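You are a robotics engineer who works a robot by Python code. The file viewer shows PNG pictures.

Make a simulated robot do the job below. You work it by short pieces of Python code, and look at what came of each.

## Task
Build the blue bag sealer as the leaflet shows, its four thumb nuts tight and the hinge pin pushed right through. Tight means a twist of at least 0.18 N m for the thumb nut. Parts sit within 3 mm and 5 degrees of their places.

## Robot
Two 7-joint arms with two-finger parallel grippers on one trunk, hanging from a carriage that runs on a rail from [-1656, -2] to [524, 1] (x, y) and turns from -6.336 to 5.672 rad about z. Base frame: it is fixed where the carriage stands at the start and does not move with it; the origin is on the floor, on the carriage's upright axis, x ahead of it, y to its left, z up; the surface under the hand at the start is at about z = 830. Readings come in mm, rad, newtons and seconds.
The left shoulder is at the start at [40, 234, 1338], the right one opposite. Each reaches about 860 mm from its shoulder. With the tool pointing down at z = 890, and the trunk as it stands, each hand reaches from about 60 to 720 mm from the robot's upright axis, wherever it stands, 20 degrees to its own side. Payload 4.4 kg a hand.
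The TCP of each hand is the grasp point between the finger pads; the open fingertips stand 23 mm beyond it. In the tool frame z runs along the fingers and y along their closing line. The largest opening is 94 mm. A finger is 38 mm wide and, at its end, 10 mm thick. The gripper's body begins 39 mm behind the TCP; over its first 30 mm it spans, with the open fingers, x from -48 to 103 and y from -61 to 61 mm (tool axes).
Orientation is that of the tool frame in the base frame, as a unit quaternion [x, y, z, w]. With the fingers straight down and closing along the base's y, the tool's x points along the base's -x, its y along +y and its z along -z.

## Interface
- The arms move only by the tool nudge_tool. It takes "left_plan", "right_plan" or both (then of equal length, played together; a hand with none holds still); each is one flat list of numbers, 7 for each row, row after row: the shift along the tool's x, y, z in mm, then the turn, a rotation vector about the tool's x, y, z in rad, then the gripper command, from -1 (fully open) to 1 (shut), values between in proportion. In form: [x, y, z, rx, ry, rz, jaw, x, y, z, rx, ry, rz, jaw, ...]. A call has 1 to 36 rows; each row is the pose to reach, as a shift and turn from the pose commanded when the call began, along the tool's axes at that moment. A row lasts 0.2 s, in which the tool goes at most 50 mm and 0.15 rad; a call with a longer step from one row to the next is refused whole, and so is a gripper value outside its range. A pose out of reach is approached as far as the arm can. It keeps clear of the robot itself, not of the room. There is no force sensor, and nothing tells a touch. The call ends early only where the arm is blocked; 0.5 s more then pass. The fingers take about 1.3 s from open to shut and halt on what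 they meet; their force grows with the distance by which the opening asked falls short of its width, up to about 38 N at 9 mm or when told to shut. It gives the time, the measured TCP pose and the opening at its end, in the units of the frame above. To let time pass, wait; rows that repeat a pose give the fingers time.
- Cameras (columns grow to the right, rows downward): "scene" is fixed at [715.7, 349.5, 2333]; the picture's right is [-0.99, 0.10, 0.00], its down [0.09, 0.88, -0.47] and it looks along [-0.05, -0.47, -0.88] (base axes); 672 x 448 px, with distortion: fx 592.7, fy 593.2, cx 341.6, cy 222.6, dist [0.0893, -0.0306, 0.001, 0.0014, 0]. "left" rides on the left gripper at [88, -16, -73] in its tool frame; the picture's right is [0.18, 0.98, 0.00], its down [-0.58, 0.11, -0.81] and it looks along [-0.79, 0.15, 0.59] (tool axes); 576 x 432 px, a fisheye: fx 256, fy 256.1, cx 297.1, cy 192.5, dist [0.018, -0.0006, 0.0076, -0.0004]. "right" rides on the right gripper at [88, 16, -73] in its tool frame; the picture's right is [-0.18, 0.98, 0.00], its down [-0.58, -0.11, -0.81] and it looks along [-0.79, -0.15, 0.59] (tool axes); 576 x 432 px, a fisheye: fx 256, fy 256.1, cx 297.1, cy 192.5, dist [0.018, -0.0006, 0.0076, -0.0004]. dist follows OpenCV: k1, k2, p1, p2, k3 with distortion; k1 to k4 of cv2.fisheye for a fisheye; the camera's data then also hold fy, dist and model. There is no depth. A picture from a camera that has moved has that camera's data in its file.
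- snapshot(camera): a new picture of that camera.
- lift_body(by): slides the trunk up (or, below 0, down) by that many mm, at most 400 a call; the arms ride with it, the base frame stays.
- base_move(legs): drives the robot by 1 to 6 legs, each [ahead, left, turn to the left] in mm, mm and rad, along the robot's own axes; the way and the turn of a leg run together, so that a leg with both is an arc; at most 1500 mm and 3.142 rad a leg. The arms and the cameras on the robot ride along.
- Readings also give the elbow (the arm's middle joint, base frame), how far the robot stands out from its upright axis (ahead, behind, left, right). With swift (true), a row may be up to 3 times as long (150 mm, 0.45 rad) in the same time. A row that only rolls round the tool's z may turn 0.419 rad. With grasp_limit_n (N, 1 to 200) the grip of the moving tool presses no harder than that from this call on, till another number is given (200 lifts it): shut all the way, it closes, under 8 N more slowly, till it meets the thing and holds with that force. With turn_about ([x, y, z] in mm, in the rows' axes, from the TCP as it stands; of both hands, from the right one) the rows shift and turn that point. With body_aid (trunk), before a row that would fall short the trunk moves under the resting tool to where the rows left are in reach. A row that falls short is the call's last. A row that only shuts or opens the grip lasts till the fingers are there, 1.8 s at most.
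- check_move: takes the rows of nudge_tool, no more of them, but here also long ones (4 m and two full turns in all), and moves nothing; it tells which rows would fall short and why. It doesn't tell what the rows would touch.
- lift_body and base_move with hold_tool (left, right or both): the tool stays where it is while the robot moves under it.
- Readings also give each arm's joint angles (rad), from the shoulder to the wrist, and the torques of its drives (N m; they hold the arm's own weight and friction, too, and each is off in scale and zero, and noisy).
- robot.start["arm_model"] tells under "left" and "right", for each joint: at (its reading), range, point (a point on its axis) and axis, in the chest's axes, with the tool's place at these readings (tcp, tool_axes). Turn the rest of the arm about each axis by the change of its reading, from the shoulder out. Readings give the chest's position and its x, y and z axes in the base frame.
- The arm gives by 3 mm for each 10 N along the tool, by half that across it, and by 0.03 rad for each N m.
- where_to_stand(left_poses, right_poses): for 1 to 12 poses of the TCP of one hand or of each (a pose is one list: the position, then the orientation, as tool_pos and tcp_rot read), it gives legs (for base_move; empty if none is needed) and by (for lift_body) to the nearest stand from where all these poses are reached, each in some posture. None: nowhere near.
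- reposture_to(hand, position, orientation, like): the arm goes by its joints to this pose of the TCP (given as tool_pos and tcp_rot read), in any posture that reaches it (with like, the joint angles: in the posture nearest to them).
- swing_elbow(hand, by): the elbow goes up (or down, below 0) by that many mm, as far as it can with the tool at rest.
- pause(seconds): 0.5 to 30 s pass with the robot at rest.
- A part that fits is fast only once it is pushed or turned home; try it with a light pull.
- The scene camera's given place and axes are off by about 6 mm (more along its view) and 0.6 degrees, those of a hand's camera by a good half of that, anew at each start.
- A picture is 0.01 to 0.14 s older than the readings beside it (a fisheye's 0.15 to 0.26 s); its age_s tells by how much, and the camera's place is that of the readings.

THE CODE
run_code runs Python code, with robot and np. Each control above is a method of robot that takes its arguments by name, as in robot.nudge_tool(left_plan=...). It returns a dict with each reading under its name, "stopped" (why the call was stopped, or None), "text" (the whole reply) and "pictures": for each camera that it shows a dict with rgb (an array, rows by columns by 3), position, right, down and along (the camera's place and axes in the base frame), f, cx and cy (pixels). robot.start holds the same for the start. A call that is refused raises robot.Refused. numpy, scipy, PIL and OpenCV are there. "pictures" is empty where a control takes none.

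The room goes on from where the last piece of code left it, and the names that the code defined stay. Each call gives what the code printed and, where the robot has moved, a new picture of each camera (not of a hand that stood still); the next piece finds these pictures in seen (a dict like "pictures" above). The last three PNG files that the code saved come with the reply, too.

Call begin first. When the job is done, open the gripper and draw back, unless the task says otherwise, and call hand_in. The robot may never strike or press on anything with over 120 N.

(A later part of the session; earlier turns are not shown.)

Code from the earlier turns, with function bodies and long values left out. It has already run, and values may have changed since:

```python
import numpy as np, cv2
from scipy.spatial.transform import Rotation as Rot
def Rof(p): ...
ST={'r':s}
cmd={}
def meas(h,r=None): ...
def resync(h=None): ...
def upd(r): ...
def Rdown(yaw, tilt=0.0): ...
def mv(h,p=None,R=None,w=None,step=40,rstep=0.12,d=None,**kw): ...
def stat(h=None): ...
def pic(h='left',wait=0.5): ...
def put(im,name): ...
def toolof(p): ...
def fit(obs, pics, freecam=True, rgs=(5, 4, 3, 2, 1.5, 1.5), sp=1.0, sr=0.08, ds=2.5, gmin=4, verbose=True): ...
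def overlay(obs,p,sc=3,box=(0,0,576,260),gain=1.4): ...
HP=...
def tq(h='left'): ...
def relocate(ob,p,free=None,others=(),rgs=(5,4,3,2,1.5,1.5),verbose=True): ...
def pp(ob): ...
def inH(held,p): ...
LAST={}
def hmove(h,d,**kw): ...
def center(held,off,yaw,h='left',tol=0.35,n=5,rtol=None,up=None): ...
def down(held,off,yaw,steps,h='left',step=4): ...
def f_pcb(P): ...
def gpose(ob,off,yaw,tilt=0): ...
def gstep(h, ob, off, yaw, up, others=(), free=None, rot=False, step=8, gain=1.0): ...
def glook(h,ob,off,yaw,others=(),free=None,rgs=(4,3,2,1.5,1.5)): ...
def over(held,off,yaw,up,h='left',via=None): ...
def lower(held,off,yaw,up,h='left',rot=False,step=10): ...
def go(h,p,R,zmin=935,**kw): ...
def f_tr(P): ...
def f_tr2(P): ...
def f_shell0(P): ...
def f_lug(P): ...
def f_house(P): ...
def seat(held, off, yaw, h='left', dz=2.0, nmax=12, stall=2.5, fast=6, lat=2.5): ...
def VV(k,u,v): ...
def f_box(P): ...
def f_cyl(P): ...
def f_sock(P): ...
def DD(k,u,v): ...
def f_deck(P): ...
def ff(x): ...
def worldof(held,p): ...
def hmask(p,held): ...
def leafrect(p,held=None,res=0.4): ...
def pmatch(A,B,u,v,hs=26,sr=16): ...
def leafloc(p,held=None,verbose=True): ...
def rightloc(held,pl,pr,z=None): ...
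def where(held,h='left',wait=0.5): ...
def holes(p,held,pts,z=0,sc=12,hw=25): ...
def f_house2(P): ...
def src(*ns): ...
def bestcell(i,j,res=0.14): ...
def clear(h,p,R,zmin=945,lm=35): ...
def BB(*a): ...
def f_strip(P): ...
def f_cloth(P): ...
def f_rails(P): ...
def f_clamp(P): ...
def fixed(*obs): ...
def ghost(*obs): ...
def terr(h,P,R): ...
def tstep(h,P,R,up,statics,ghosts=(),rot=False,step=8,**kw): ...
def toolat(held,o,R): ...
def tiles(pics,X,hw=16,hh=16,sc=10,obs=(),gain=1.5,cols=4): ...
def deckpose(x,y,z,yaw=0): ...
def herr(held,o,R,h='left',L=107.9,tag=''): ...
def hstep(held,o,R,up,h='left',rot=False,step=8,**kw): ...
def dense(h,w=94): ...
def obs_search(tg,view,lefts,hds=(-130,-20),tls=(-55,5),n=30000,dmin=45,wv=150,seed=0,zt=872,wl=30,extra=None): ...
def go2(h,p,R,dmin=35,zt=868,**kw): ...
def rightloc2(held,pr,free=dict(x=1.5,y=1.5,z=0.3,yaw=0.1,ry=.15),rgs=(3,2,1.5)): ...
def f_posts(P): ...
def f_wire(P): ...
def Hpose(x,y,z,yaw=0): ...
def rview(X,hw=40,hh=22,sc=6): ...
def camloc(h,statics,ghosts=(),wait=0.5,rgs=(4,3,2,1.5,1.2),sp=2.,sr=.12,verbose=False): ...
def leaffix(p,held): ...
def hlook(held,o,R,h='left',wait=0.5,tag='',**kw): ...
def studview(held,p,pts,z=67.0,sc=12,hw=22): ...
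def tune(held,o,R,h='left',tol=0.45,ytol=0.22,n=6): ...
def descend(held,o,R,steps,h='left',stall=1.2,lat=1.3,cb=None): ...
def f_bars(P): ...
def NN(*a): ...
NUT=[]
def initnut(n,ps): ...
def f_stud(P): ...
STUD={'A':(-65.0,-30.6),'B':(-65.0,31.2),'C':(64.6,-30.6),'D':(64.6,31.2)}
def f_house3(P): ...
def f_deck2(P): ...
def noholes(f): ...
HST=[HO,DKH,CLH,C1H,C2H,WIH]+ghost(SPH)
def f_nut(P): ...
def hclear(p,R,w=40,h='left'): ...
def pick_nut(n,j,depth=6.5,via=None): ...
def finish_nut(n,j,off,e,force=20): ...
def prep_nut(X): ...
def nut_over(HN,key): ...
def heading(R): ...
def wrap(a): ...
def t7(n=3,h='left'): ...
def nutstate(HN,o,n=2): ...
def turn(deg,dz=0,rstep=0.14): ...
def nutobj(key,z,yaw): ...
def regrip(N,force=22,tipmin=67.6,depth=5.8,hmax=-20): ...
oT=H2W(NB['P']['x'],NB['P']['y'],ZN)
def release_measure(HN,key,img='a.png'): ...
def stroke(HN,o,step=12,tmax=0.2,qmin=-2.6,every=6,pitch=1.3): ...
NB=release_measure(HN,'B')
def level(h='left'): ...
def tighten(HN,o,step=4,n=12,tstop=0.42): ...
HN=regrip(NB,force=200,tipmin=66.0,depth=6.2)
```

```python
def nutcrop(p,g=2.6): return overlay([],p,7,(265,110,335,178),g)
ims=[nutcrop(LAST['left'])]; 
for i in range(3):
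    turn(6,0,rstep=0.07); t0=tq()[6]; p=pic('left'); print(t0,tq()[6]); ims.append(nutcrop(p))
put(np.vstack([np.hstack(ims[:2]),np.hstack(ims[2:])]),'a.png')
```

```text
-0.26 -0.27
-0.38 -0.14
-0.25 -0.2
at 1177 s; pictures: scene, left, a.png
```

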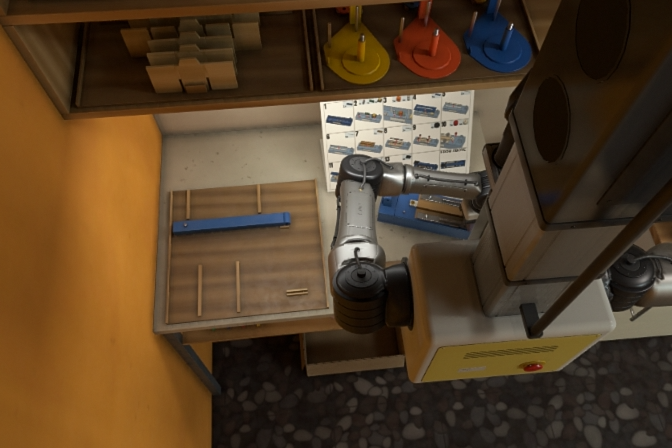

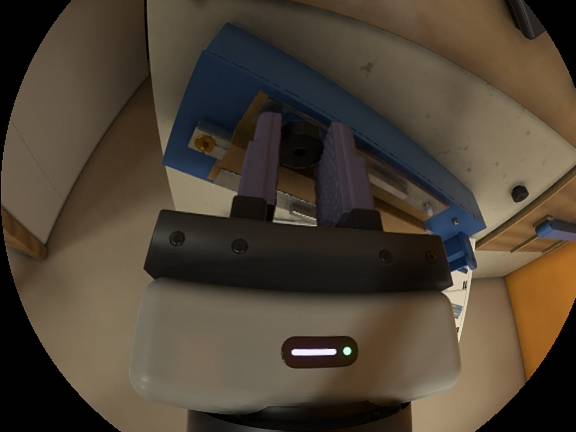

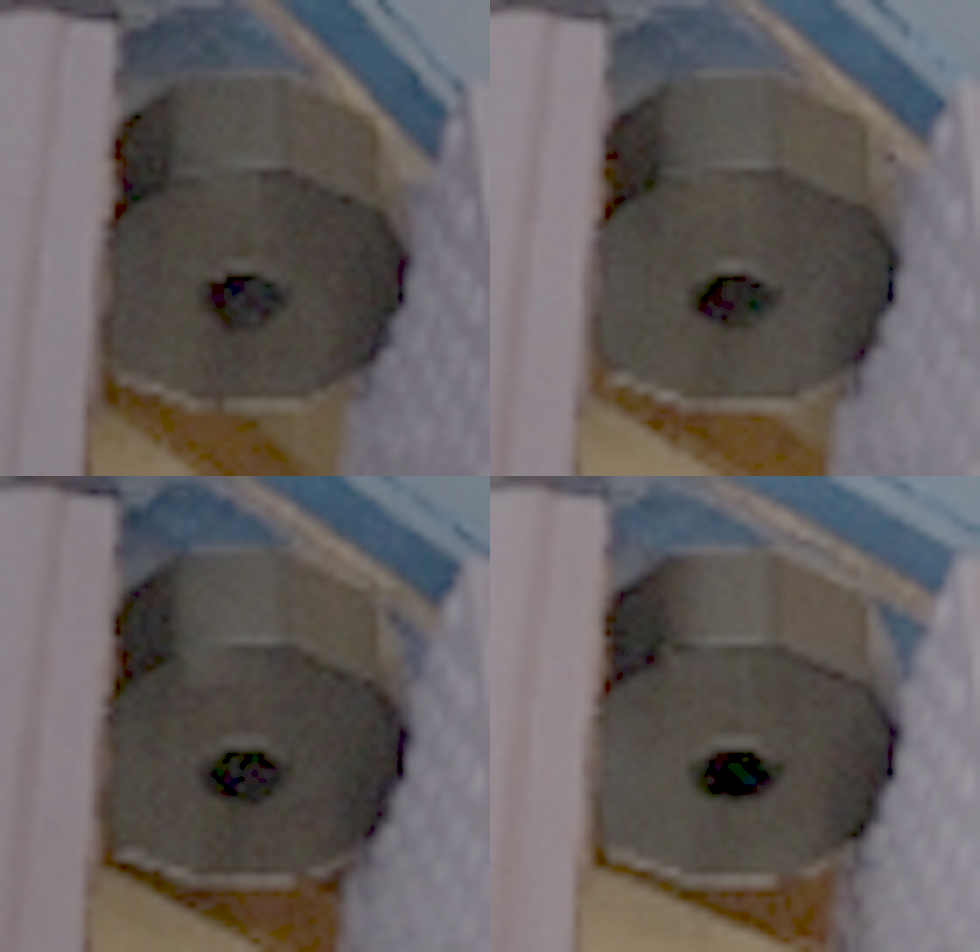

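```python
def tight2(step=6,n=25,tstop=0.42,qmin=-2.6):
    T0=[];T1=[];LG_=[]; ims=[nutcrop(pic('left',0))]
    for i in range(n):
        if ST['r']['left_joint angles'][6]-np.radians(step)<qmin: print('end of stroke'); break
        r=turn(step,0,rstep=0.11); T0.append(tq()[6]); LG_.append(wrap(heading(meas('left')[1])-heading(cmd['left'][1])))
        p=pic('left'); T1.append(tq()[6])
        if i%4==3: ims.append(nutcrop(p))
        if r['stopped'] or (len(T0)>=3 and -np.mean(T0[-3:])>tstop): break
    ims.append(nutcrop(p)); print('t0',np.round(T0,2)); print('t1',np.round(T1,2)); print('lag',np.round(LG_,2),'turned',len(T0)*step,'w',ST['r']['left_width'])
    ims=[cv2.resize(i,None,fx=.6,fy=.6,interpolation=cv2.INTER_AREA) for i in ims]
    while len(ims)%4: ims.append(ims[0]*0)
    put(np.vstack([np.hstack(ims[i:i+4]) for i in range(0,len(ims),4)]),'a.png'); return T0
T0=tight2(n=16); nutstate(HN,oT)
```

```text
t0 [-0.33 -0.29 -0.33 -0.25 -0.59 -0.46]
t1 [-0.11 -0.33 -0.24 -0.25 -0.61 -0.43]
lag [0.36 0.6  0.81 0.76 1.33 0.9 ] turned 36 w 24.1
hd -122.0 q7 1.18 t7 -0.45 lag(meas) 0.64 lag(vis) 0.97 e [-0.32 -2.15 -0.02] vis-cmd [ 0.05 -2.99  4.63] m-c [-0.16 -1.27  4.88] w 24.1
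at 1184 s; pictures: scene, left, a.png
```

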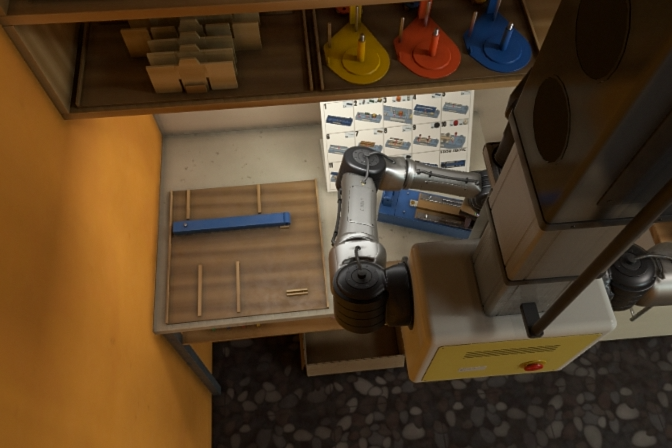

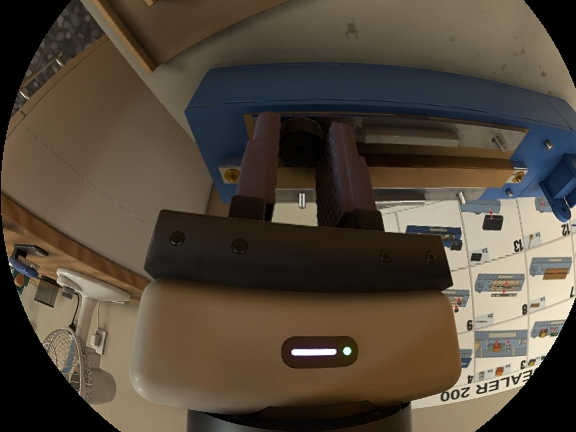

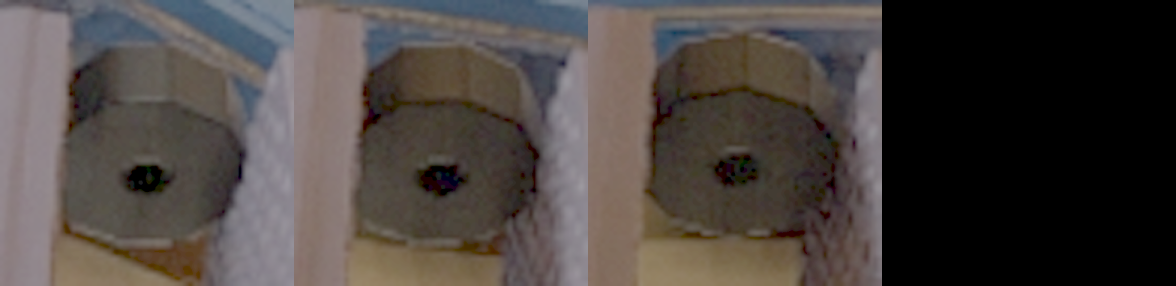

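```python
def let_go(up=45):
    turn(-0.8); mv('left',w=38); upd(robot.pause(seconds=0.6)); mv('left',d=[0,0,14],step=5); mv('left',d=[0,0,up-14],step=15)
let_go()
NB['P'].update(z=56.0); NB['use']=False; DONE={'B':NB}
p=pic('left'); q=fit(fixed(*HST),[p],rgs=(4,3,2,1.5,1.2),sp=3,sr=.3,verbose=False)[0]; print('housing shift seen',toolof(q)[0]-toolof(p)[0],np.degrees(Rot.from_matrix(Rof(q)@Rof(p).T).as_rotvec()))
put(overlay(HST,q,2.5,(60,0,560,230),1.6),'b.png')
HST=HST+[NB]
resync('left'); go('left',(400,-380,1010),Rdown(-75),zmin=900)
n=NUT[1]; off,e=pick_nut(n,-3,via=(600,-400,965))
H0,HN=finish_nut(n,-3,off,e,force=25)
```

```text
housing shift seen [-1.05 -1.12 -0.26] [-0.01  0.02  0.53]
tool err (x,y,up) [ 0.9  -0.72 43.89] rot [-0.07 -0.2  -0.44] obj [602.91, -412.88, 830.08, 32.33, 0.0, 0.0] m-c [0.66 1.   1.97]
tool err (x,y,up) [-0.53  0.55 21.39] rot [ 0.02  0.34 -0.24] obj [602.22, -412.2, 830.07, 32.66, 0.0, 0.0] m-c [-0.43  1.03  1.36]
tool err (x,y,up) [ 0.37 -0.17 11.31] rot [-0.02  0.32  0.43] obj [602.09, -413.18, 829.97, 31.94, 0.0, 0.0] m-c [-0.48  0.44  1.56]
tool err (x,y,up) [-0.48 -0.04  3.76] rot [ 0.02  0.37 -0.56] obj [602.35, -413.15, 829.78, 32.97, 0.0, 0.0] m-c [-0.06  0.03  1.13]
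tool err (x,y,up) [-1.3  -0.23 -0.52] rot [ 0.09  0.35 -0.21] obj [602.06, -412.34, 829.38, 32.59, 0.0, 0.0] m-c [0.03 0.09 0.22]
width 23.4
at grip {'x': 0.74, 'y': -0.0, 'z': -32.94, 'yaw': -72.05, 'rx': -0.26, 'ry': -0.25}
fit n=66 med=0.22 x=0.33(0.46) y=-0.07(0.22) z=-33.64(0.48) yaw=-72.02(1.47) rx=-0.17(0.53) ry=-0.17(0.69)
at 1204 s; pictures: scene, left, b.png, a.png
```

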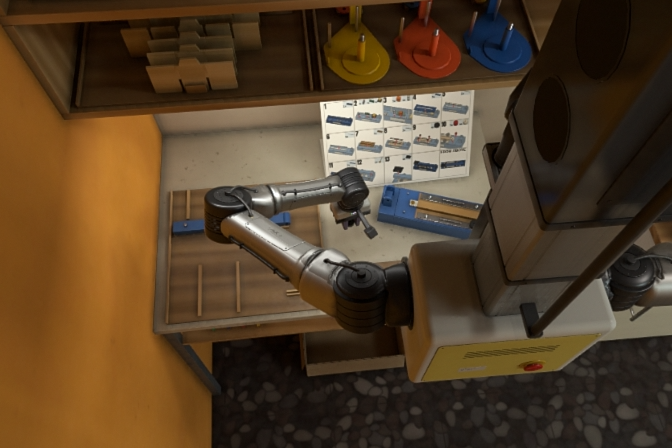

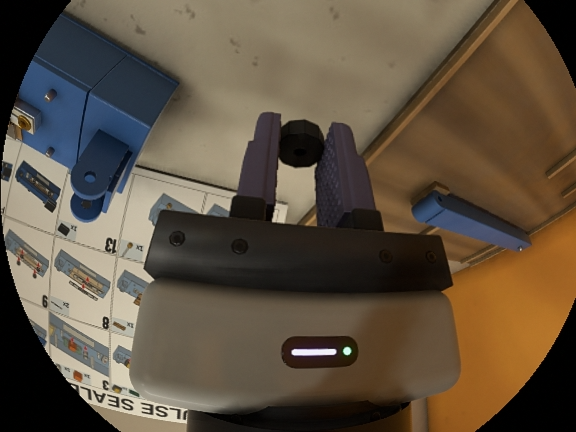

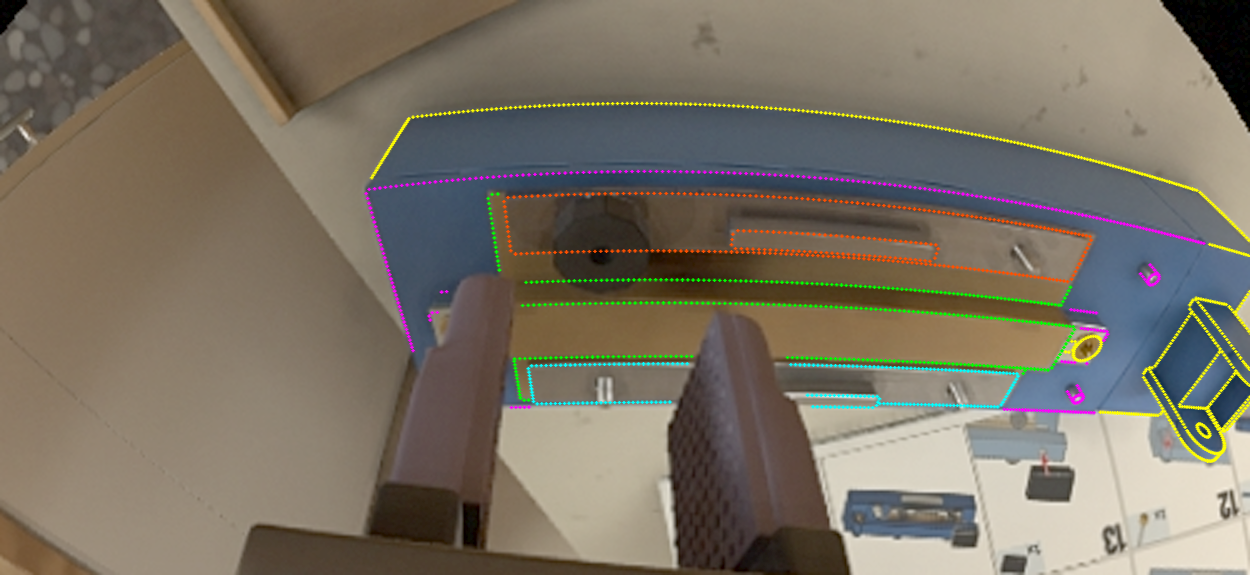

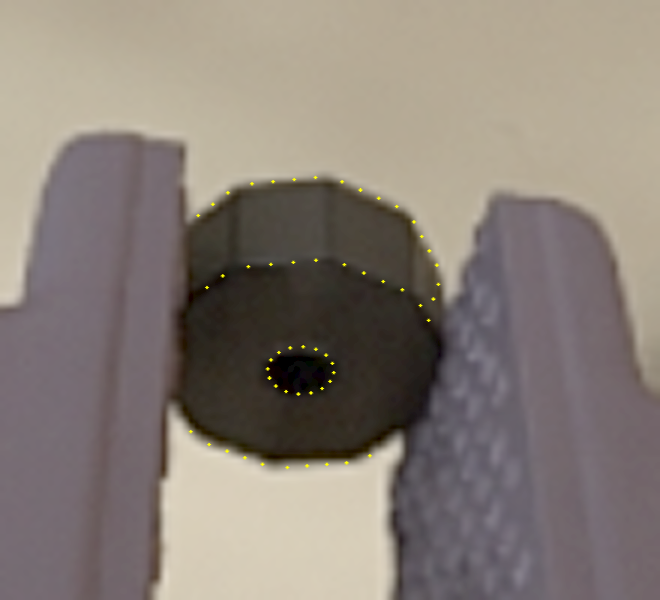

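```python
STUD.update(A=(-64.7,-30.5),C=(64.9,-30.5),D=(64.9,31.3))
def hshift(h='left'):
    p=pic(h); q=fit(fixed(*HST)+ghost(HN),[p],rgs=(4,3,2,1.5,1.2),sp=3,sr=.4,verbose=False)[0]
    print('vis-kin',toolof(q)[0]-toolof(p)[0],np.degrees(Rot.from_matrix(Rof(q)@Rof(p).T).as_rotvec()))
def start_nut(HN,key):
    o,R=nut_over(HN,key); hshift()
    e,rr=tune(HN,o,R,tol=0.45,ytol=5,n=5)
    e,lag=descend(HN,o,R,[3,2,2,2,2,1.5,1,0.8,0.8,0.8,0.8,0.8],stall=1.7,lat=1.6)
    put(overlay(HST+[HN],LAST['left'],3,(120,0,520,230),1.8),'a.png'); return o,e
HN=prep_nut(HN); HN['P'].update(x=0.5,y=0,z=-33.4)
oT,e=start_nut(HN,'C')
```

```text
pos [-2.17  1.76 45.56] rot [ 0.19 -0.19  0.37] y at -/+ end [1.76 1.76] vis-cmd [-1.66  2.28  0.56] w 23.4
to28 pos [ 0.14 -2.25 29.28] rot [-0.26  0.27 -0.13] y at -/+ end [-2.25 -2.25] vis-cmd [-2.02  0.19  1.84] w 23.4
to16 pos [ 0.39  0.58 15.51] rot [-0.27  0.16 -0.09] y at -/+ end [0.58 0.58] vis-cmd [-1.34  0.75  1.35] w 23.4
vis-kin [-0.05  0.22  0.84] [ 0.57 -0.6   0.51]
 pos [ 0.39  0.58 15.51] rot [-0.27  0.16 -0.09] y at -/+ end [0.58 0.58] vis-cmd [-1.34  0.75  1.35] w 23.4
t pos [ 0.79 -0.58 15.54] rot [-0.25  0.16 -0.15] y at -/+ end [-0.58 -0.58] vis-cmd [-0.93 -0.19  1.38] w 23.4
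t pos [ 0.11  0.46 15.65] rot [-0.25  0.16 -0.08] y at -/+ end [0.46 0.46] vis-cmd [-0.85  0.45  1.49] w 23.4
t pos [ 0.69  0.14 15.25] rot [-0.19  0.19 -0.06] y at -/+ end [0.14 0.14] vis-cmd [-0.22  0.21  1.09] w 23.4
t pos [-0.13 -0.03 15.07] rot [-0.22  0.21 -0.09] y at -/+ end [-0.03 -0.03] vis-cmd [-0.55  0.26  0.91] w 23.3
 pos [-0.13 -0.03 15.07] rot [-0.22  0.21 -0.09] y at -/+ end [-0.03 -0.03] vis-cmd [-0.55  0.26  0.91] w 23.3
d pos [-0.74 -0.34 11.59] rot [-0.2   0.21 -0.13] y at -/+ end [-0.34 -0.34] vis-cmd [-1.23  0.14  0.43] w 23.3
d pos [-0.44 -0.22  9.39] rot [-0.24  0.2  -0.13] y at -/+ end [-0.22 -0.22] vis-cmd [-0.9   0.18  0.22] w 23.3
d pos [-0.56 -0.27  7.39] rot [-0.2   0.21 -0.13] y at -/+ end [-0.27 -0.27] vis-cmd [-1.04  0.15  0.23] w 23.3
d pos [-0.95 -0.4   6.4 ] rot [-0.19  0.21 -0.2 ] y at -/+ end [-0.4 -0.4] vis-cmd [-1.45  0.14  1.24] w 23.3
d pos [-1.04 -0.36  4.4 ] rot [-0.18  0.16 -0.22] y at -/+ end [-0.36 -0.36] vis-cmd [-1.55  0.2   1.23] w 23.3
d pos [-0.24 -0.25  3.46] rot [-0.11  0.25 -0.23] y at -/+ end [-0.25 -0.25] vis-cmd [-0.72  0.01  1.79] w 22.9
d pos [-0.57 -0.29  3.68] rot [-0.18  0.22 -0.22] y at -/+ end [-0.29 -0.29] vis-cmd [-1.04  0.12  3.02] w 22.9
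lag 2.11
at 1223 s; pictures: scene, left, a.png
```

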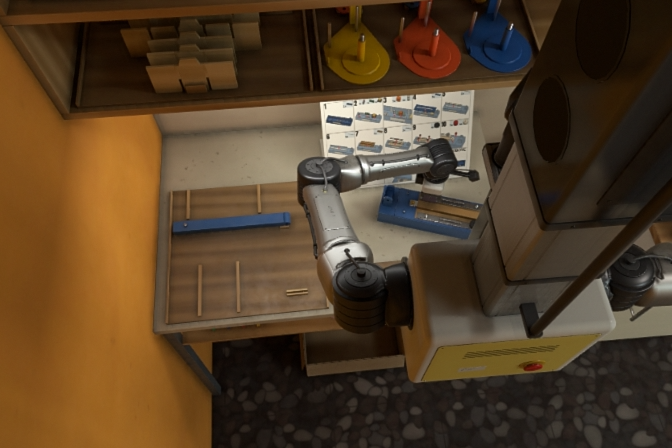

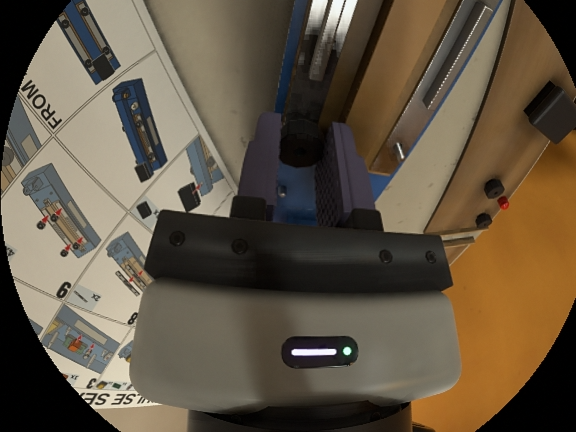

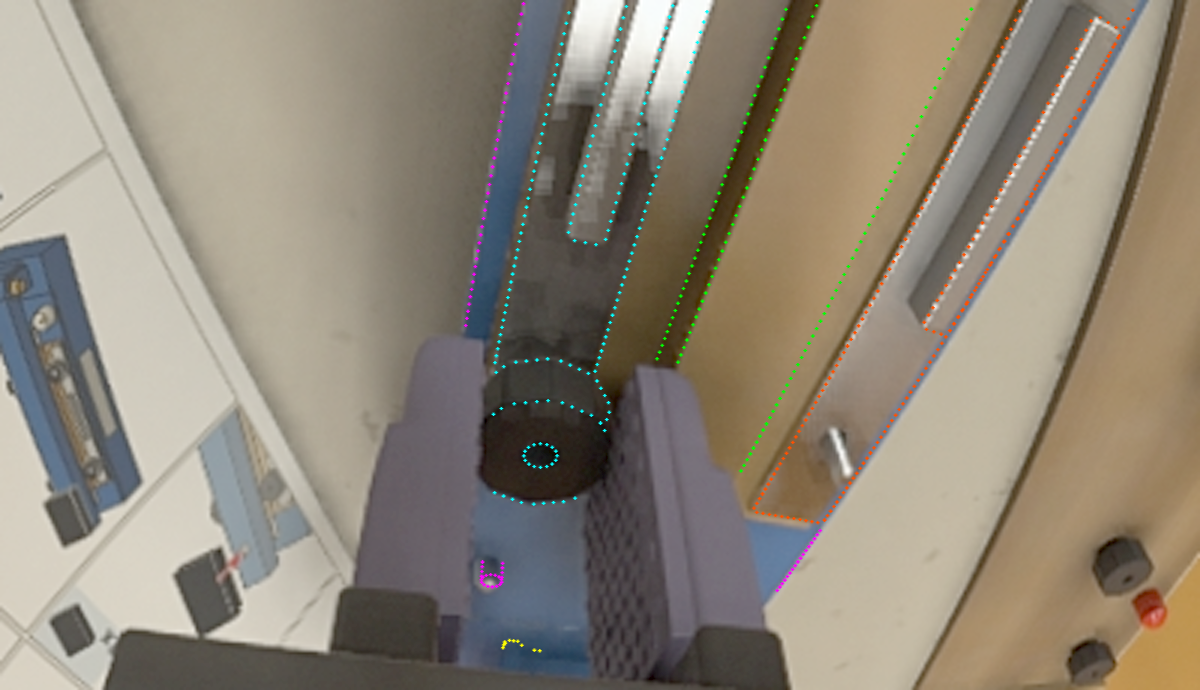

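```python
def run_strokes(HN,key,o,nst=3):
    mv('left',d=[0,0,0.6])
    for s in range(nst):
        tot,why=stroke(HN,o,step=18,every=9,pitch=0.8,tmax=0.24,qmin=-2.7); print('stroke',s,tot,why)
        if why!='end': return HN,None,why
        N=release_measure(HN,key); STUD[key]=(N['P']['x'],N['P']['y'])
        camloc('left',HST+[N],wait=0); level()
        HN=regrip(N,force=200 if N['P']['z']<57.3 else 28,tipmin=66.7,depth=6.0)
    return HN,N,why
HN,NC,why=run_strokes(HN,'C',oT)
```

```text
hd 179.6 q7 -0.13 t7 -0.01 lag(meas) -0.20 lag(vis) 0.37 e [-0.28  0.44  1.99] vis-cmd [-1.66  0.63  1.09] m-c [-2.88 -0.61  1.08] w 22.7
18:0.04/0.0 36:-0.02/0.0 54:0.02/-0.1 72:0.06/-0.0 90:0.02/-0.0 108:-0.04/-0.1 126:-0.09/-0.1 144:0.05/-0.1 162:-0.04/-0.2 180:-0.04/-0.4 198:-0.05/-0.2 216:0.03/0.1 234:0.00/-0.2 252:-0.03/-0.1 270:-0.05/-0.2 288:0.01/-0.0 306:-0.06/-0.2
stroke 0 306 end
in hand {'x': 0.34, 'y': -0.41, 'z': -33.5, 'yaw': 184.72, 'rx': 0.0, 'ry': 0.0}
fit n=3310 med=0.34 x=64.53(0.06) y=-30.56(0.04) z=58.07(0.06) yaw=58.56(0.83)
tool err (x,y,up) [-0.84 -0.45  4.16] rot [0.01 0.24 0.41] vis-meas [-0.49  1.12  1.05] meas-cmd [ 0.02 -0.81 -0.  ]
tool err (x,y,up) [-0.19 -0.02  0.29] rot [0.03 0.16 0.44] vis-meas [-0.27  0.01  1.38] meas-cmd [-0.27  0.24 -0.45]
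width 24.4
{'x': -0.77, 'y': 0.09, 'z': -34.48, 'yaw': 179.59, 'rx': 0.0, 'ry': 0.0}
hd 166.0 q7 -0.36 t7 -0.03 lag(meas) -0.29 lag(vis) 0.39 e [-0.03  0.32  1.13] vis-cmd [0.4  0.16 0.73] m-c [-0.27  0.14  1.41] w 24.4
18:-0.18/0.2 36:-0.04/-0.0 54:0.09/-0.1 72:-0.03/-0.2 90:0.04/-0.3 108:-0.09/-0.1 126:0.05/-0.0 144:-0.02/-0.1 162:0.05/-0.3 180:-0.08/-0.1 198:0.03/0.1 216:0.04/0.1 234:0.00/-0.1 252:0.01/-0.3 270:0.01/-0.1 288:0.00/-0.3
stroke 1 288 end
in hand {'x': -0.62, 'y': -0.02, 'z': -34.17, 'yaw': 186.16, 'rx': 0.0, 'ry': 0.0}
fit n=3307 med=0.34 x=64.61(0.06) y=-30.50(0.04) z=57.46(0.06) yaw=60.30(0.85)
tool err (x,y,up) [-0.26  0.05  5.85] rot [-0.05 -0.17  0.33] vis-meas [ 0.26 -0.36  0.83] meas-cmd [-0.67  0.54  0.69]
tool err (x,y,up) [ 0.08 -0.87  0.82] rot [-0.09 -0.17  0.31] vis-meas [0.23 0.61 1.4 ] meas-cmd [-0.32  0.41  0.35]
tool err (x,y,up) [-0.12  0.13  0.04] rot [-0.02 -0.15  0.38] vis-meas [0.39 1.05 1.02] meas-cmd [-0.54 -0.4   0.69]
width 22.8
{'x': -0.12, 'y': 0.01, 'z': -34.04, 'yaw': 179.69, 'rx': 0.0, 'ry': 0.0}
hd 167.8 q7 -0.33 t7 0.01 lag(meas) -0.07 lag(vis) 0.44 e [-0.48  0.29  0.24] vis-cmd [-0.11  1.03  1.05] m-c [-1.24  0.7   0.75] w 23.0
18:0.00/0.1 36:-0.01/-0.2 54:-0.10/-0.4 72:-0.07/-0.3 90:-0.06/0.1 108:-0.10/0.3 126:0.00/-0.0 144:-0.12/-0.3 162:-0.07/-0.1 180:0.00/0.1 198:-0.13/0.1 216:-0.02/-0.4 234:0.03/-0.2 252:-0.01/-0.4 270:-0.02/-0.0 288:0.07/-0.2
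stroke 2 288 end
in hand {'x': -0.39, 'y': 0.13, 'z': -33.97, 'yaw': 184.0, 'rx': 0.0, 'ry': 0.0}
fit n=3244 med=0.34 x=64.55(0.06) y=-30.48(0.04) z=56.85(0.06) yaw=58.23(0.84)
tool err (x,y,up) [-0.96  0.33  5.72] rot [ 0.04 -0.02  0.36] vis-meas [-0.56  0.76  1.24] meas-cmd [ 0.96 -0.7   1.23]
tool err (x,y,up) [ 0.6  -0.28  0.37] rot [0.04 0.01 0.38] vis-meas [ 0.15 -0.59  0.79] meas-cmd [-0.26  1.41  1.47]
tool err (x,y,up) [0.2  0.64 0.45] rot [ 0.04 -0.    0.38] vis-meas [ 0.69 -0.18  0.67] meas-cmd [-1.22  0.43  2.01]
tool err (x,y,up) [-0.58  0.21  0.55] rot [ 0.01 -0.02  0.35] vis-meas [0.08 0.67 1.07] meas-cmd [-0.1  -0.8   2.11]
tool err (x,y,up) [-0.15 -0.72 -0.55] rot [0.04 0.04 0.38] vis-meas [0.22 0.98 1.67] meas-cmd [ 0.18 -0.46  0.9 ]
tool err (x,y,up) [ 0.59 -0.34  0.41] rot [0.01 0.03 0.38] vis-meas [-0.12  1.36  0.33] meas-cmd [ 0.07 -0.37  2.71]
width 24.2
{'x': -0.85, 'y': 0.14, 'z': -34.4, 'yaw': 179.63, 'rx': 0.0, 'ry': 0.0}
at 1319 s; pictures: scene, left, a.png
```

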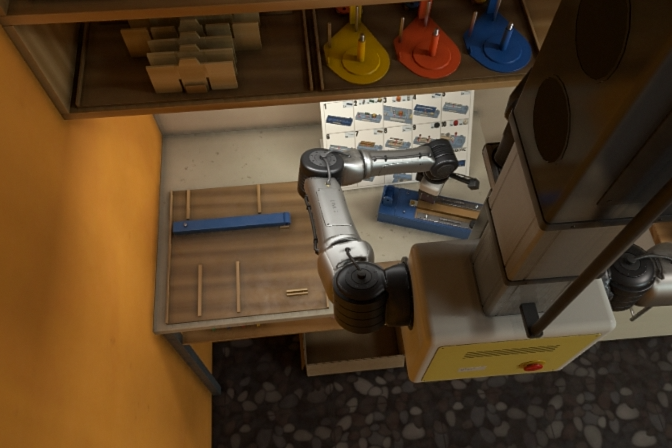

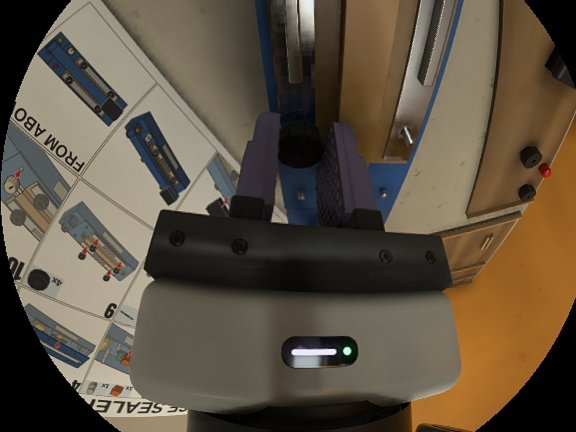

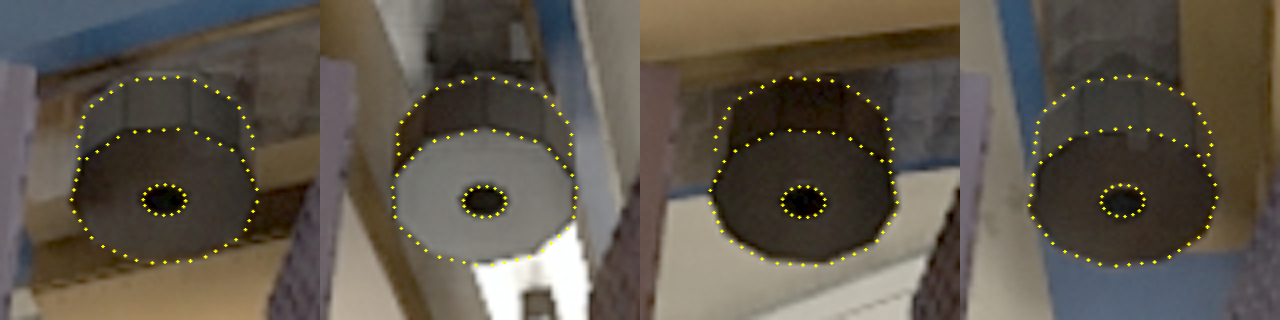

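```python
def finish_tight(HN,key,o):
    for s in range(3):
        tot,why=stroke(HN,o,step=9,every=16,pitch=0.6,tmax=0.2,qmin=-2.7); print('stroke',tot,why)
        if why=='stopped': return HN,False
        if why=='torque' and ST['r']['left_joint angles'][6]>-1.0:
            T0=tight2(step=5,n=40,tstop=0.42,qmin=-2.7)
            if -np.mean(T0[-3:])>0.42: return HN,True
        N=release_measure(HN,key,'b.png'); camloc('left',HST+[N],wait=0); level()
        HN=regrip(N,force=200,tipmin=66.1,depth=6.2)
        if why=='torque':
            T0=tight2(step=5,n=50,tstop=0.42,qmin=-2.7)
            if -np.mean(T0[-3:])>0.42: return HN,True
    return HN,False
HN,ok=finish_tight(HN,'C',oT); print(ok); nutstate(HN,oT)
```

```text
hd -176.3 q7 -0.05 t7 0.02 lag(meas) -0.16 lag(vis) 0.55 e [-0.22  0.4  -0.03] vis-cmd [1.27 0.46 2.54] m-c [0.67 1.03 2.35] w 24.2
hd 39.7 q7 -2.53 t7 -0.15 lag(meas) 0.27 lag(vis) 0.77 e [-0.31 -0.99  1.08] vis-cmd [-1.1  -0.98  3.89] m-c [-0.23 -0.07  2.49] w 22.8
9:-0.01/-0.2 18:0.01/-0.1 27:-0.09/0.1 36:0.00/-0.3 45:-0.08/0.2 54:-0.05/-0.1 63:0.01/-0.2 72:-0.10/-0.1 81:-0.05/-0.1 90:0.04/0.0 99:0.02/-0.0 108:-0.05/0.0 117:-0.04/-0.1 126:-0.17/-0.1 135:0.00/-0.1 144:-0.16/-0.0 153:-0.12/0.0 162:-0.08/0.2 171:-0.10/0.1 180:-0.21/0.1 chk-0.03 189:-0.18/0.3 198:-0.09/0.2 207:-0.19/0.2 216:-0.03/-0.1 225:-0.05/0.2 234:-0.18/0.5 243:-0.19/0.5 252:-0.19/0.3 261:-0.29/0.3 chk0.02 270:-0.24/0.3 chk-0.07 279:-0.15/0.6 288:-0.31/0.4 chk-0.07 297:-0.28/0.3 chk-0.12
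stroke 297 end
in hand {'x': -1.0, 'y': -0.0, 'z': -34.24, 'yaw': 180.2, 'rx': 0.0, 'ry': 0.0}
fit n=3215 med=0.33 x=64.62(0.06) y=-30.50(0.04) z=56.53(0.06) yaw=62.34(0.82)
tool err (x,y,up) [-0.06 -0.05  5.12] rot [-0.01  0.04  0.29] vis-meas [0.84 0.43 1.76] meas-cmd [-0.43 -0.07  0.91]
tool err (x,y,up) [0.92 0.6  0.76] rot [-0.03  0.08  0.29] vis-meas [-0.03 -0.78  1.41] meas-cmd [-0.68  1.05  1.51]
tool err (x,y,up) [0.1  0.11 0.68] rot [-0.07  0.02  0.23] vis-meas [-0.17 -0.14  0.62] meas-cmd [-0.4   0.38  2.9 ]
tool err (x,y,up) [ 0.32 -0.91 -0.44] rot [-0.06 -0.01  0.24] vis-meas [-0.48 -0.63  0.6 ] meas-cmd [0.1  1.84 2.41]
tool err (x,y,up) [ 0.08  0.18 -0.28] rot [-0.05  0.08  0.27] vis-meas [-0.89 -0.21  1.07] meas-cmd [0.31 1.05 1.71]
width 24.0
{'x': -0.57, 'y': -0.12, 'z': -34.71, 'yaw': 179.8, 'rx': 0.0, 'ry': 0.0}
9:-0.31/0.5 chk-0.12 18:-0.21/0.4 chk-0.11 27:-0.25/0.3 chk-0.03 36:-0.31/0.8 chk-0.15 45:-0.31/0.8 chk-0.11 54:-0.26/0.7 chk-0.13 63:-0.44/0.6 chk-0.15 72:-0.34/0.9 chk-0.13 81:-0.37/0.8 chk-0.21
hd -109.2 q7 1.11 t7 -0.09 lag(meas) 0.12 lag(vis) 0.67 e [-0.18 -0.53 -0.71] vis-cmd [-0.26  0.93  3.06] m-c [-0.69  0.65  3.34] w 24.1
stroke 81 torque
t0 [-0.4  -0.34 -0.3  -0.26 -0.12 -0.15 -0.49 -0.55 -0.53]
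t1 [-0.56 -0.32 -0.13 -0.14  0.05  0.02 -0.48 -0.51 -0.49]
lag [0.76 0.77 0.74 0.51 0.23 0.03 0.79 1.45 0.89] turned 45 w 24.0
True
hd -154.2 q7 0.34 t7 -0.33 lag(meas) 0.66 lag(vis) 1.32 e [-0.66 -0.1  -0.54] vis-cmd [-0.23  1.04  3.23] m-c [-0.69  0.85  2.24] w 24.0
at 1398 s; pictures: scene, left, b.png, a.png
```

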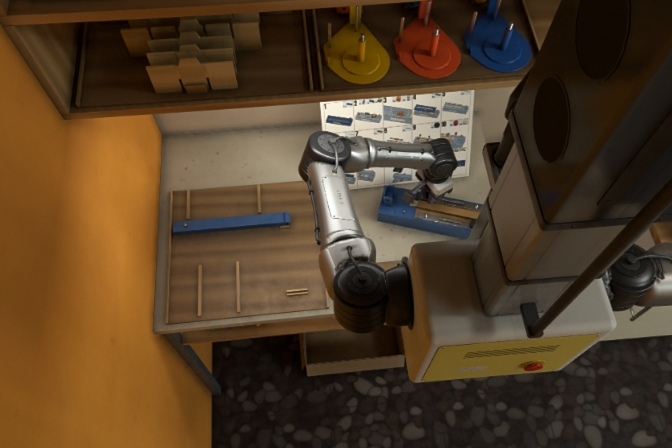

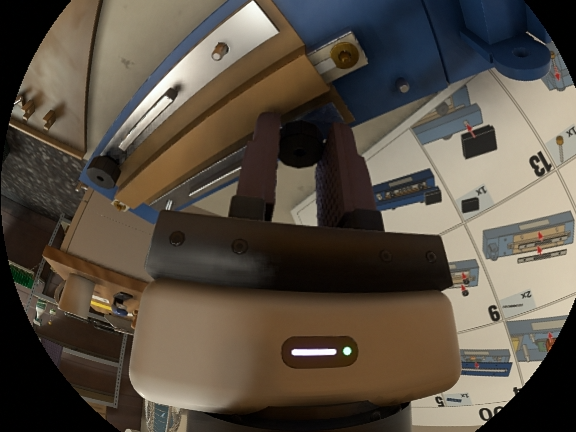

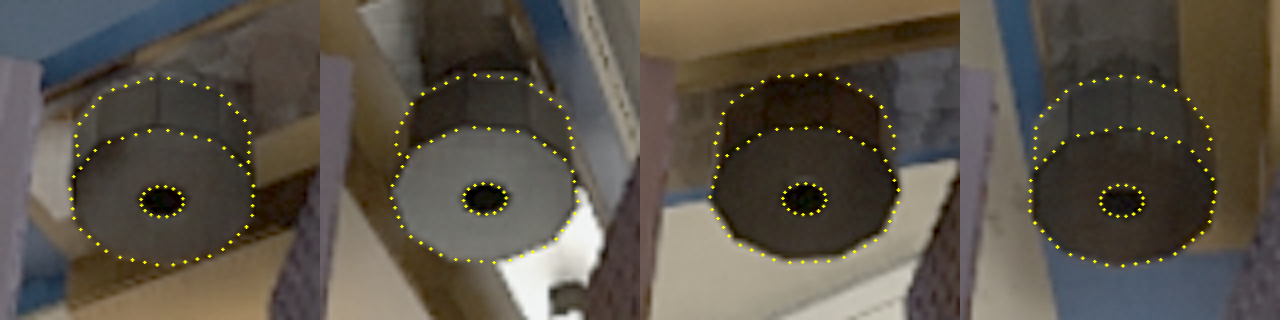

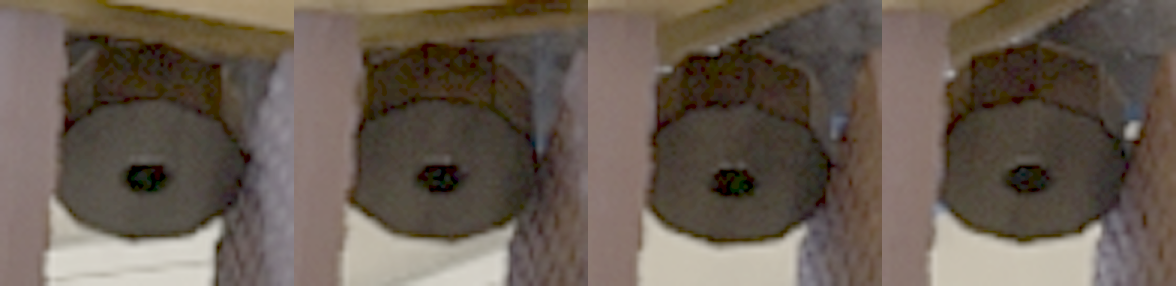

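```python
let_go(); NC=nutobj('C',56.2,0); NC['use']=False; DONE['C']=NC; HST=HST+[NC]; hshift()
resync('left'); go('left',(450,-350,1010),Rdown(-90),zmin=900)
n=NUT[2]; off,e=pick_nut(n,-2,via=(515,-260,965))
H0,HN=finish_nut(n,-2,off,e,force=25)
```

```text
vis-kin [ 0.46 -0.36  0.6 ] [-0.02 -0.1   0.9 ]
tool err (x,y,up) [-1.41  0.92 40.65] rot [-0.14  0.37 -0.97] obj [512.52, -250.72, 835.67, 12.68, 0.0, 0.0] m-c [-0.44 -1.53 -1.28]
tool err (x,y,up) [-0.84 -0.89 22.79] rot [ 0.11 -0.17 -0.07] obj [512.55, -250.58, 835.87, 12.6, 0.0, 0.0] m-c [ 0.78 -1.66 -0.29]
tool err (x,y,up) [-1.01 -0.19 10.18] rot [ 0.1  -0.22  0.4 ] obj [513.0, -249.25, 835.65, 12.03, 0.0, 0.0] m-c [ 1.9  -1.11 -1.33]
tool err (x,y,up) [-0.69  0.56  4.65] rot [ 0.02 -0.11  0.19] obj [512.84, -248.83, 835.41, 12.23, 0.0, 0.0] m-c [ 1.61 -1.57 -0.92]
tool err (x,y,up) [-0.28  0.53 -0.51] rot [ 0.03 -0.09  0.41] obj [512.56, -249.25, 835.2, 11.99, 0.0, 0.0] m-c [ 1.15 -1.62 -1.64]
width 23.4
at grip {'x': 0.34, 'y': 0.07, 'z': -32.91, 'yaw': -108.25, 'rx': -0.01, 'ry': 0.1}
fit n=66 med=0.19 x=0.21(0.46) y=0.03(0.23) z=-33.11(0.46) yaw=-108.48(1.47) rx=-0.06(0.50) ry=0.21(0.71)
at 1420 s; pictures: scene, left, a.png
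```

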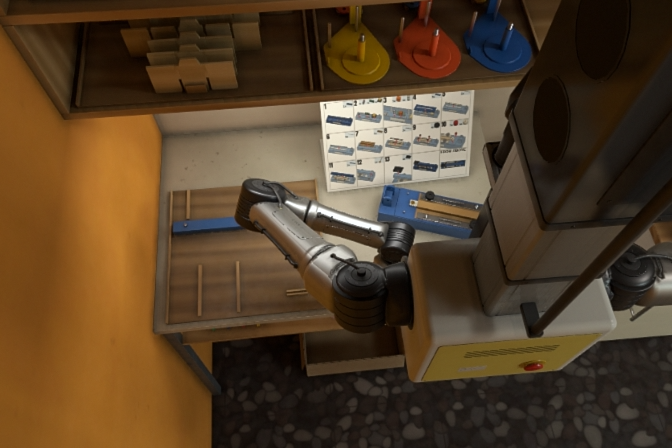

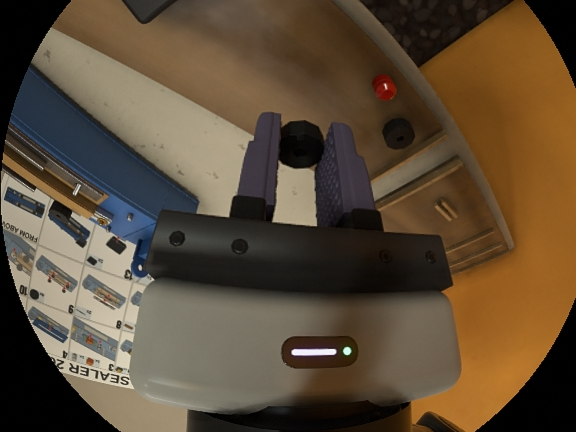

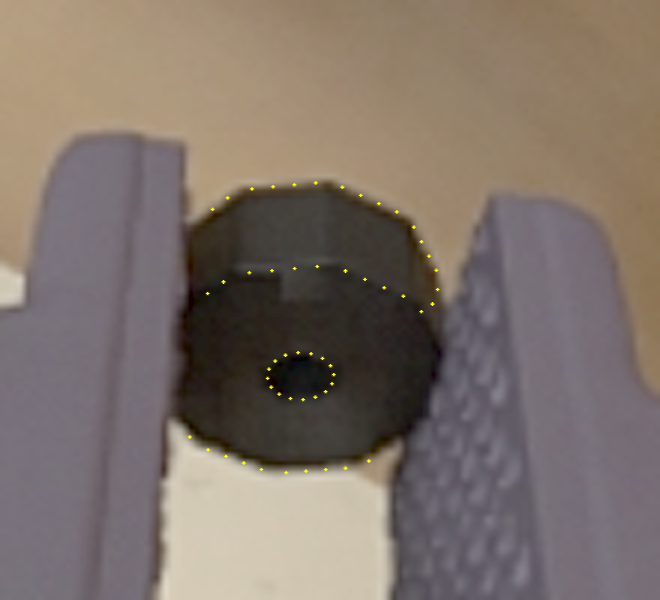

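```python
HP['yaw']-=0.65
HN=prep_nut(HN)
oT,e=start_nut(HN,'A')
```

```text
pos [ 1.58 -2.47 40.11] rot [ 0.04  0.18 -0.03] y at -/+ end [-2.47 -2.47] vis-cmd [ 0.81 -2.9  -4.89] w 23.3
to28 pos [-0.31 -0.74 29.39] rot [-0.08  0.17  0.  ] y at -/+ end [-0.74 -0.74] vis-cmd [ 0.39 -3.48 -3.51] w 23.3
to16 pos [-0.41 -0.61 16.14] rot [-0.09  0.21 -0.04] y at -/+ end [-0.61 -0.61] vis-cmd [-0.07 -3.92 -3.36] w 23.3
vis-kin [ 0.95 -1.1   0.26] [0.18 0.33 0.21]
 pos [-0.41 -0.61 16.14] rot [-0.09  0.21 -0.04] y at -/+ end [-0.61 -0.61] vis-cmd [-0.07 -3.92 -3.36] w 23.3
t pos [ 0.62 -0.42 16.21] rot [-0.12  0.2  -0.02] y at -/+ end [-0.42 -0.42] vis-cmd [ 0.56 -4.36 -3.3 ] w 23.3
t pos [ 0.25  0.45 16.45] rot [-0.11  0.21 -0.04] y at -/+ end [0.45 0.45] vis-cmd [ 0.8  -3.85 -3.05] w 23.3
t pos [-0.66  0.16 16.45] rot [-0.11  0.21 -0.01] y at -/+ end [0.16 0.16] vis-cmd [ 0.12 -3.59 -3.05] w 23.3
t pos [ 0.64 -0.39 15.87] rot [-0.06  0.17 -0.04] y at -/+ end [-0.39 -0.39] vis-cmd [ 0.74 -4.29 -3.63] w 23.3
t pos [ 0.51 -0.4  16.14] rot [-0.09  0.17 -0.03] y at -/+ end [-0.4 -0.4] vis-cmd [ 0.96 -4.64 -3.37] w 23.3
 pos [ 0.51 -0.4  16.14] rot [-0.09  0.17 -0.03] y at -/+ end [-0.4 -0.4] vis-cmd [ 0.96 -4.64 -3.37] w 23.3
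d pos [ 0.53 -0.44 13.64] rot [-0.13  0.23 -0.03] y at -/+ end [-0.44 -0.44] vis-cmd [ 1.01 -4.67 -2.87] w 23.3
d pos [-0.51 -0.51 11.42] rot [-0.11  0.25 -0.06] y at -/+ end [-0.51 -0.51] vis-cmd [-0.   -4.42 -3.09] w 23.3
d pos [-0.39  0.21  9.88] rot [-0.09  0.22 -0.04] y at -/+ end [0.21 0.21] vis-cmd [ 0.33 -3.78 -2.62] w 23.3
d pos [-0.28  0.25  7.75] rot [-0.14  0.27 -0.06] y at -/+ end [0.25 0.25] vis-cmd [ 0.49 -3.76 -2.75] w 23.3
d pos [-0.28 -0.19  6.51] rot [-0.15  0.26 -0.09] y at -/+ end [-0.19 -0.19] vis-cmd [ 0.33 -4.17 -2.  ] w 23.3
d pos [-0.09 -0.12  4.32] rot [-0.15  0.26 -0.06] y at -/+ end [-0.12 -0.12] vis-cmd [ 0.53 -4.17 -2.69] w 23.3
d pos [-0.11 -0.14  3.36] rot [-0.14  0.26 -0.05] y at -/+ end [-0.14 -0.14] vis-cmd [ 0.51 -4.18 -2.65] w 23.3
d pos [ 0.31 -0.08  2.51] rot [-0.08  0.21 -0.04] y at -/+ end [-0.08 -0.08] vis-cmd [ 0.9  -4.29 -2.69] w 23.3
d pos [ 0.29 -0.07  2.56] rot [-0.07  0.25 -0.06] y at -/+ end [-0.07 -0.07] vis-cmd [ 0.89 -4.29 -1.85] w 23.3
d pos [ 0.32 -0.03  2.4 ] rot [ 0.02  0.2  -0.05] y at -/+ end [-0.03 -0.03] vis-cmd [ 0.9  -4.29 -1.21] w 23.3
lag 2.16
at 1441 s; pictures: scene, left, a.png
```

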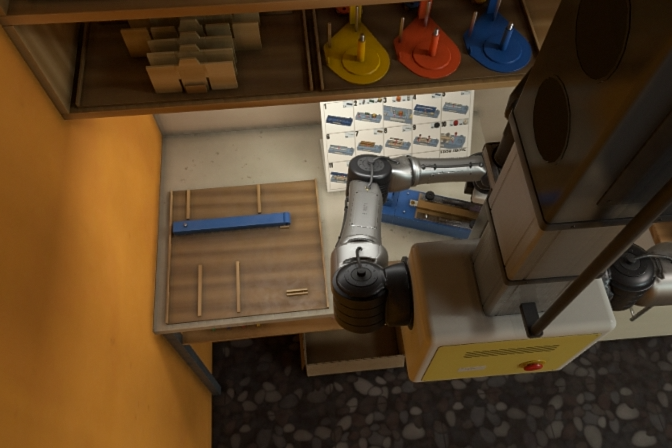

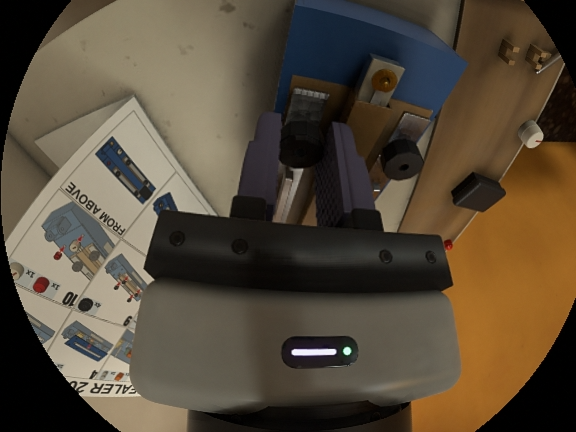

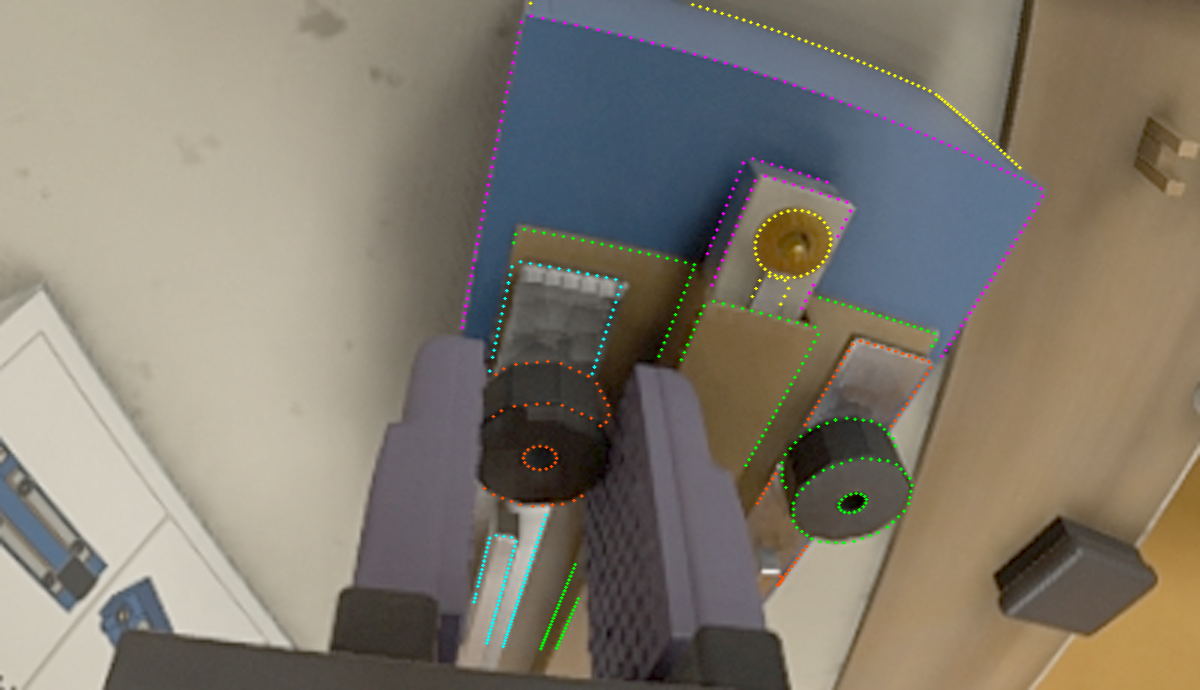

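```python
nutstate(HN,oT); stat('left'); print(list(DONE))
```

```text
hd -18.0 q7 2.77 t7 -0.06 lag(meas) -0.09 lag(vis) -0.05 e [0.36 0.07 2.29] vis-cmd [ 0.91 -4.23 -1.32] m-c [ 1.33 -3.58 -2.23] w 23.3
left p [ 250.6 -426.9  924.4] dp [ 1.33 -3.58 -2.23] drot(deg,base) [ 0.09  0.16 -0.09] w 23.3 q [1.16, -0.08, -1.69, 1.37, 1.18, -1.41, 2.77] elb [569.8, -379.9, 1149.4]
['B', 'C']
at 1442 s; pictures: scene
```

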